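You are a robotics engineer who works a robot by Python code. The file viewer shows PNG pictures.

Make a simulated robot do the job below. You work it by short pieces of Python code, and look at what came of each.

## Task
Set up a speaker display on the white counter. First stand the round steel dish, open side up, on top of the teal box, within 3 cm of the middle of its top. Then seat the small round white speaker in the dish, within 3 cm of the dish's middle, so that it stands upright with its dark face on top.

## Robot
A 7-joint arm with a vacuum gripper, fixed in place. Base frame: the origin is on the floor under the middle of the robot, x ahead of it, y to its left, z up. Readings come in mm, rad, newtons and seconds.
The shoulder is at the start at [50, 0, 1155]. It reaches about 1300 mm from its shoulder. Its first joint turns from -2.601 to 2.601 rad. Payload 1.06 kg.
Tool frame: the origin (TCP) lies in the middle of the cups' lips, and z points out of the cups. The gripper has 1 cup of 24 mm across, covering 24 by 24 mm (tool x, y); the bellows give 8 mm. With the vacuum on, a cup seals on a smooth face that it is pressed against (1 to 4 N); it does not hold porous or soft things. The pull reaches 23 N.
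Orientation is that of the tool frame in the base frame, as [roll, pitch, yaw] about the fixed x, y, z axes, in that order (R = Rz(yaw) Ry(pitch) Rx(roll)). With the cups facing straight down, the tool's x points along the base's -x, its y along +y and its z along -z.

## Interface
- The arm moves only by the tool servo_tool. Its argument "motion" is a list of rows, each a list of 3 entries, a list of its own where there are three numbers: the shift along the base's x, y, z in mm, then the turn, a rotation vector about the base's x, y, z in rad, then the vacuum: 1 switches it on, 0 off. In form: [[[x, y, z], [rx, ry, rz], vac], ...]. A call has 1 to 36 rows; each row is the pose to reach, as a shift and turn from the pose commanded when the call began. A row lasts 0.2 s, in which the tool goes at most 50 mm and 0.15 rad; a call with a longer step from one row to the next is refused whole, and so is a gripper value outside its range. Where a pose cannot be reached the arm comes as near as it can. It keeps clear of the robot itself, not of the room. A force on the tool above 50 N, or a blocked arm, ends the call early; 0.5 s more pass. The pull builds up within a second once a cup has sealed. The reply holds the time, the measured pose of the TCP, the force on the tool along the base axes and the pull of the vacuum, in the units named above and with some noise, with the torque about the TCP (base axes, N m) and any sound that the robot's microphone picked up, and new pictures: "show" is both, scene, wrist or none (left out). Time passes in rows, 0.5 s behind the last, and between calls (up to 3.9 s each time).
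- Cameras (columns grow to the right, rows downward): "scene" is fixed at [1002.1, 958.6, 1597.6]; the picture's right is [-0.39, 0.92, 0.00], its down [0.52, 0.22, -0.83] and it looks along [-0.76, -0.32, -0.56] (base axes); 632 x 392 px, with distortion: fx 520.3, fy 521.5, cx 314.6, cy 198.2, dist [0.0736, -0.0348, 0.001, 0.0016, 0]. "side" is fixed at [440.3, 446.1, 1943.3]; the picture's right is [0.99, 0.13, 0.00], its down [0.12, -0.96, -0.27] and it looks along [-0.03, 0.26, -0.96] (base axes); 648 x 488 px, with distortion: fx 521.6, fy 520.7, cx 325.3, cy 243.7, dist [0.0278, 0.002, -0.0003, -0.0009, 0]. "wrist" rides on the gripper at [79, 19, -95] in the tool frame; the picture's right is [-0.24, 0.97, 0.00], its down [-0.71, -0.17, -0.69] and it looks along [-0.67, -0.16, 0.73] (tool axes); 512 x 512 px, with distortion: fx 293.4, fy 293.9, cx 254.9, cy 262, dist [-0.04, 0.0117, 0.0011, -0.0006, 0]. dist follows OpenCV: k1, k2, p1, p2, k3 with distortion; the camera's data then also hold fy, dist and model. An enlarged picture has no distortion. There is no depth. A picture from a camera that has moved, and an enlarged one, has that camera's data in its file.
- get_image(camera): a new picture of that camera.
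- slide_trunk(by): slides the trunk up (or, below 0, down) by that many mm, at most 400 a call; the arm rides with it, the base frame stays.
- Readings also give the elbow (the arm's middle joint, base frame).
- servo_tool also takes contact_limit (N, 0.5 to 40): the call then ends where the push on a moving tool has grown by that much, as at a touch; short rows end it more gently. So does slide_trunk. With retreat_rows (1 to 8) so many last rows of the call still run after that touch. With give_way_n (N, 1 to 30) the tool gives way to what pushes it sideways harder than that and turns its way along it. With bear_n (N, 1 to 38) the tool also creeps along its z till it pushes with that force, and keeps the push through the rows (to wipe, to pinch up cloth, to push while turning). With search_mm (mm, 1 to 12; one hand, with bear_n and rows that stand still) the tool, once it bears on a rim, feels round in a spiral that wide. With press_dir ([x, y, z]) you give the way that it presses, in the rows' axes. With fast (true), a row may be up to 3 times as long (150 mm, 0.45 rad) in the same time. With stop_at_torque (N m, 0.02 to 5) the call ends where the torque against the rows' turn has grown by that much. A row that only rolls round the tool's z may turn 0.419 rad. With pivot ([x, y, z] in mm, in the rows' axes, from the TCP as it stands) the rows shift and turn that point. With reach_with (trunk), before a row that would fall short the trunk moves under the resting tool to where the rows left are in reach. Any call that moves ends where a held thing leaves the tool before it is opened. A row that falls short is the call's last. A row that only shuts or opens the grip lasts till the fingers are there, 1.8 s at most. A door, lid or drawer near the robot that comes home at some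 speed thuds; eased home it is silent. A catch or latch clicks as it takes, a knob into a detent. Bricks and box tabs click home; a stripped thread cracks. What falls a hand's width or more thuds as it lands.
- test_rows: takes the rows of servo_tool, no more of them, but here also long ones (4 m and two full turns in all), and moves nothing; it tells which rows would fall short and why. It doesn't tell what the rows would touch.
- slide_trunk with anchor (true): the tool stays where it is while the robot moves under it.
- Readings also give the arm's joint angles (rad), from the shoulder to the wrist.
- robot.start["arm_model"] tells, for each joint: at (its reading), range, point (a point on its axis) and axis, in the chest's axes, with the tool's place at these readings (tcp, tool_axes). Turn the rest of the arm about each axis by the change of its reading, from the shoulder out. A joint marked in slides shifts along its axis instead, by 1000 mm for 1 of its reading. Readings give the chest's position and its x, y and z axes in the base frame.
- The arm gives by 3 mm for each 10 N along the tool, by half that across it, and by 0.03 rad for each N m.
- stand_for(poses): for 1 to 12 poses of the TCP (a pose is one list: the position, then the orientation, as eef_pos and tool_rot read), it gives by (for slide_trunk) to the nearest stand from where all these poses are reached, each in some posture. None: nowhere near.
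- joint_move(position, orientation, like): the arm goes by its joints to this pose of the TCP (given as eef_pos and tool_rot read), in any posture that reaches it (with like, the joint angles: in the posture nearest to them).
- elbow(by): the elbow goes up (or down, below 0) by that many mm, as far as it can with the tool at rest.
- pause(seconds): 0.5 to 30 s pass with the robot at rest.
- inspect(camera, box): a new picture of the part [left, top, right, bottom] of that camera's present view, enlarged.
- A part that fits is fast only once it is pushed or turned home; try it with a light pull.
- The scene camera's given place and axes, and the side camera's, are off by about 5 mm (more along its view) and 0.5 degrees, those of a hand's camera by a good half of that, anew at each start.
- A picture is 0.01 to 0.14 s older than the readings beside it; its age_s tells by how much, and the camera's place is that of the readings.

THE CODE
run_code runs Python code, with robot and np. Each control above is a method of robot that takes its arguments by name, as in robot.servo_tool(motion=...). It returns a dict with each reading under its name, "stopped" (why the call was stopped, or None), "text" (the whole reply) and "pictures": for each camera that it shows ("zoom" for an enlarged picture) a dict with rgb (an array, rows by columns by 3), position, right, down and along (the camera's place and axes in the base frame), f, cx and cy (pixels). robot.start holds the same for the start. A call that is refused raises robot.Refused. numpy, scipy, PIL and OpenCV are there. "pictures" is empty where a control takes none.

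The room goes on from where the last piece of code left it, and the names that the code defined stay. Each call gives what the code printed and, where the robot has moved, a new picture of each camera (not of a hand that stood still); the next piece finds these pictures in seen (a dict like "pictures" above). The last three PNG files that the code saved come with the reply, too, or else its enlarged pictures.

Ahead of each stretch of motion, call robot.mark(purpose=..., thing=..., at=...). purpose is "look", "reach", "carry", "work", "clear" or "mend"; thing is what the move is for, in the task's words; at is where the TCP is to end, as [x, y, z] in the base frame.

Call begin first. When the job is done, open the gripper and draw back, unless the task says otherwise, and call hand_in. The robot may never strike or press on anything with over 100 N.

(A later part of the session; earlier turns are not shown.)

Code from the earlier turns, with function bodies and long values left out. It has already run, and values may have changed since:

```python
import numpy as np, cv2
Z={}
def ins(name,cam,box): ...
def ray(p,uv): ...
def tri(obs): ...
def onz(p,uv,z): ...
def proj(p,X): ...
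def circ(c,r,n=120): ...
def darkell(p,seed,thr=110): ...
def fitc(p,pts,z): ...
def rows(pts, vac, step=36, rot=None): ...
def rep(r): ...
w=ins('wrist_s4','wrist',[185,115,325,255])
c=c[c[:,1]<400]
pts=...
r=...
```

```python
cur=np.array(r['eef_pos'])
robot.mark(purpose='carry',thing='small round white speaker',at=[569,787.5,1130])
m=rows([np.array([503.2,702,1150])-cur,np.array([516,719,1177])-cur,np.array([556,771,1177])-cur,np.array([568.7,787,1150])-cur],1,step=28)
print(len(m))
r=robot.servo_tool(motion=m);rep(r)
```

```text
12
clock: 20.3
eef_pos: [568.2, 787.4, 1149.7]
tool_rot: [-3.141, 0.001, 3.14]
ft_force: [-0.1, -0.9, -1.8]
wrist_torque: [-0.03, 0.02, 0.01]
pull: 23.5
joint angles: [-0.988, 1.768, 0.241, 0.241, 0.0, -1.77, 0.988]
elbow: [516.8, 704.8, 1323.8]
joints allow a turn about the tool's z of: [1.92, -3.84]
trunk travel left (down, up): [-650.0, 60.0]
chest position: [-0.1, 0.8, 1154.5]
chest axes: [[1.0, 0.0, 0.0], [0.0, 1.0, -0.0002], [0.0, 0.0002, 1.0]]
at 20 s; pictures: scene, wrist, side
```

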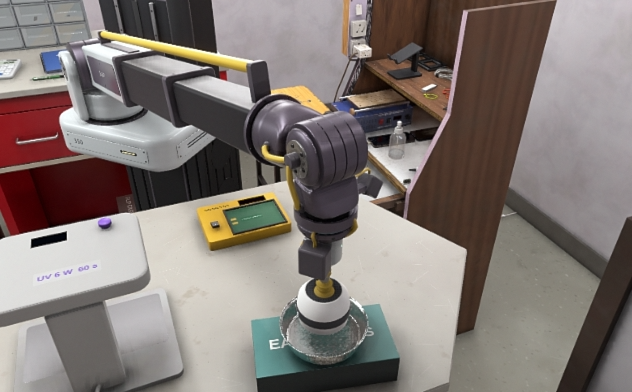

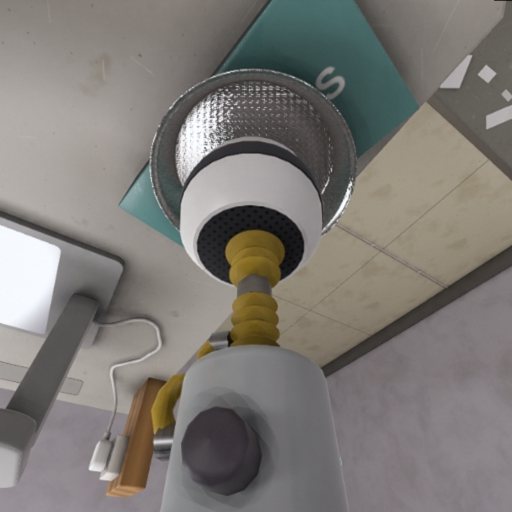

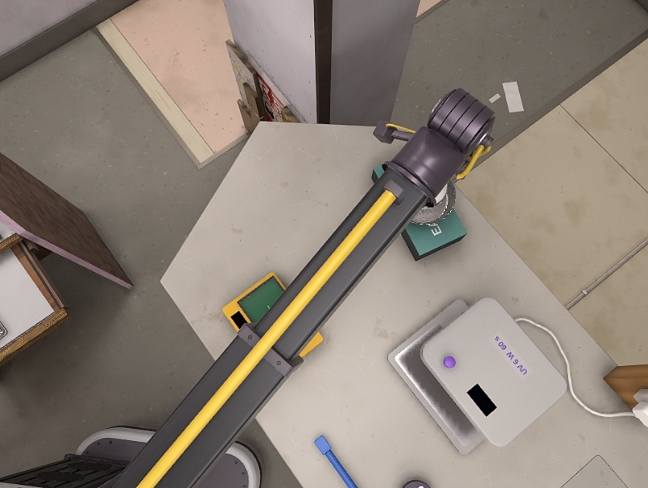

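```python
robot.mark(purpose='carry',thing='small round white speaker',at=[568.5,787.8,1130])
r=robot.servo_tool(motion=[[[0,0,-z],[0,0,0],1] for z in (4,8,11,14,16,18,20,22,24,26,28,30)],contact_limit=3.5);rep(r)
ins('scene_s5','scene',[235,250,415,392]);
```

```text
clock: 23.0
eef_pos: [569.7, 786.8, 1129.7]
tool_rot: [3.141, 0.001, 3.14]
ft_force: [0.2, 0.2, 0.9]
wrist_torque: [0.01, 0.01, 0.0]
pull: 22.9
joint angles: [-0.988, 1.745, 0.239, 0.239, 0.0, -1.747, 0.988]
elbow: [515.7, 706.8, 1303.7]
joints allow a turn about the tool's z of: [1.92, -3.84]
trunk travel left (down, up): [-650.0, 60.0]
chest position: [-0.1, 0.6, 1154.5]
chest axes: [[1.0, 0.0, 0.0], [0.0, 1.0, 0.0], [0.0, 0.0, 1.0]]
stopped in row 11: the force on the tool changed by as much as was asked; the commanded pose now lies on the row's line, as far along as the tool got
scene_s5 (389, 632, 3) {'position': array([1002.1,  958.6, 1597.6]), 'right': array([-0.3895,  0.921 ,  0.    ]), 'down': array([ 0.5169,  0.2185, -0.8277]), 'along': array([-0.7624, -0.3224, -0.5612]), 'f': 1447.6, 'cx': 287.4, 'cy': -143.2, 'age_s': 0.028}
at 23 s; pictures: scene, wrist, side, scene_s5.png
```

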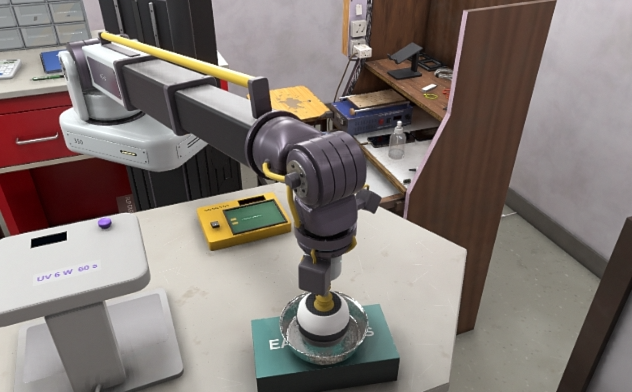

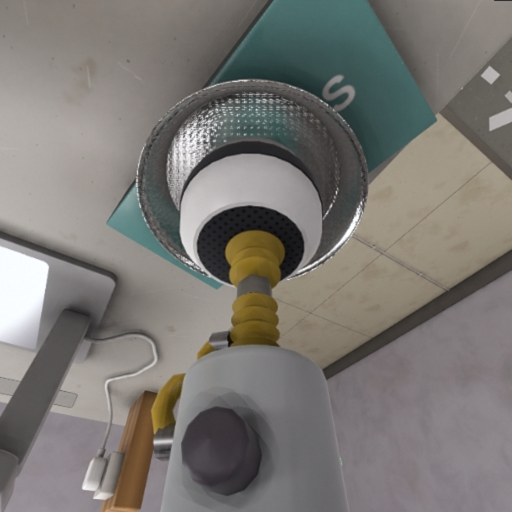

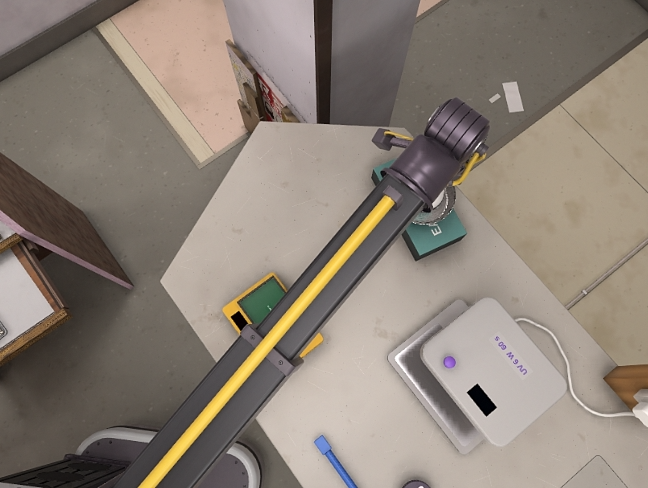

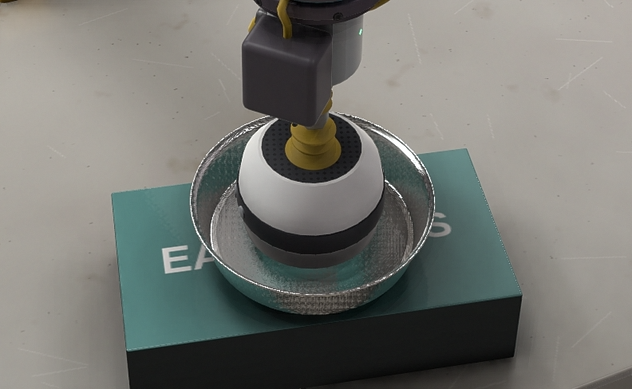

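```python
robot.mark(purpose='clear',thing='small round white speaker',at=[470,780,1240])
r=robot.servo_tool(motion=[[[0,0,0],[0,0,0],0]]*2);print(r['pull'],r['ft_force'],r['eef_pos'])
if r['pull']<2:
    cur=np.array(r['eef_pos'])
    r=robot.servo_tool(motion=rows([[0,0,35],np.array([540,785,1208])-cur,np.array([470,780,1240])-cur],0,step=32));rep(r)
    ins('side_f','side',[355,140,485,270]);ins('scene_f','scene',[235,250,415,392]);
```

```text
0.1 [-0.4, 0.9, -0.2] [569.6, 787.1, 1129.4]
clock: 25.7
eef_pos: [468.4, 781.0, 1239.0]
tool_rot: [3.141, 0.002, 3.14]
ft_force: [0.1, 0.6, 0.1]
wrist_torque: [0.03, 0.03, -0.01]
pull: 0.0
joint angles: [-1.079, 1.874, 0.223, 0.223, -0.002, -1.873, 1.079]
elbow: [424.0, 696.7, 1402.3]
joints allow a turn about the tool's z of: [1.92, -4.014]
trunk travel left (down, up): [-650.0, 60.0]
chest position: [-0.1, 0.8, 1154.5]
chest axes: [[1.0, 0.0, 0.0], [0.0, 1.0, -0.0001], [0.0, 0.0001, 1.0]]
side_f (488, 648, 3) {'position': array([ 440.3,  446.1, 1943.3]), 'right': array([0.992 , 0.1266, 0.    ]), 'down': array([ 0.122 , -0.9561, -0.2665]), 'along': array([-0.0337,  0.2644, -0.9638]), 'f': 1954.6, 'cx': -30.5, 'cy': 388.8, 'age_s': 0.044}
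scene_f (389, 632, 3) {'position': array([1002.1,  958.6, 1597.6]), 'right': array([-0.3895,  0.921 ,  0.    ]), 'down': array([ 0.5169,  0.2185, -0.8277]), 'along': array([-0.7624, -0.3224, -0.5612]), 'f': 1447.6, 'cx': 287.4, 'cy': -143.2, 'age_s': 0.049}
at 26 s; pictures: scene, wrist, side, side_f.png, scene_f.png
```

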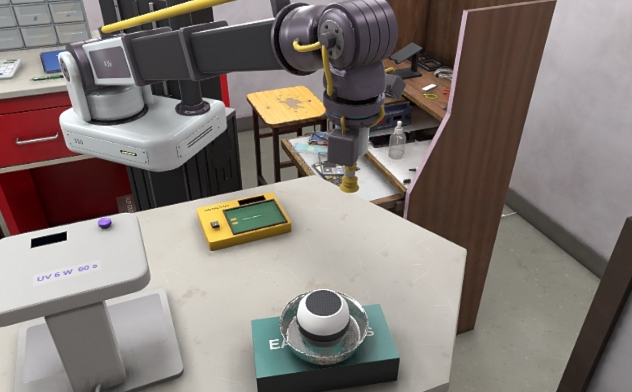

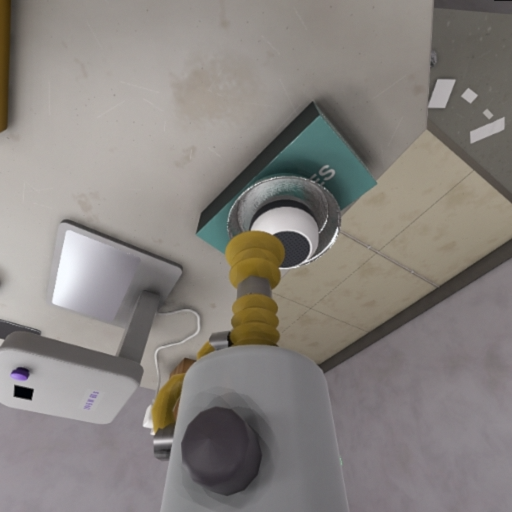

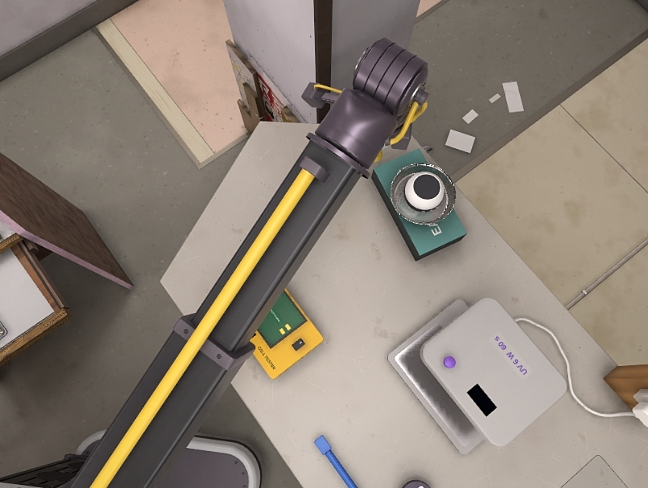

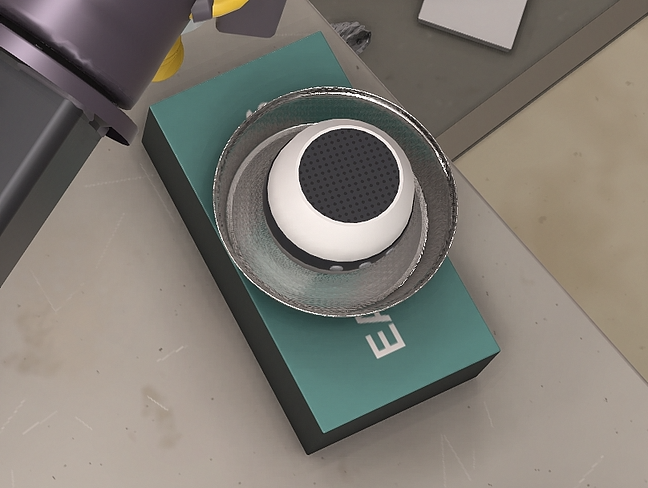

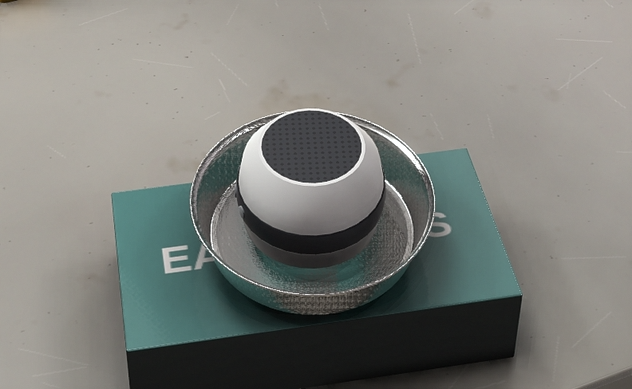

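```python
p=Z['side_f']
bc=np.mean([onz(p,uv,1065) for uv in [(324,432),(150,107),(321,31),(500,351)]],0)
d=fitc(p,[(214,201),(460,203),(337,86),(340,317),(250,119),(424,122),(250,283),(425,284)],1097)
s=fitc(p,darkell(p,(349,175),130),1130)
print(bc.round(1),d,s,np.linalg.norm(d[0][:2]-bc[:2]),np.linalg.norm(s[0][:2]-d[0][:2]))
```

```text
[ 566.4  788.2 1065. ] (array([567.5, 789.6,  56.8]), 0.72) (array([566.8, 788.6,  22.2]), 0.14) 1.8228487079232185 1.2206555615733965
at 26 s; pictures: none, as the robot has not moved
```

Request:
hand_in()

```text
Handed in.
```

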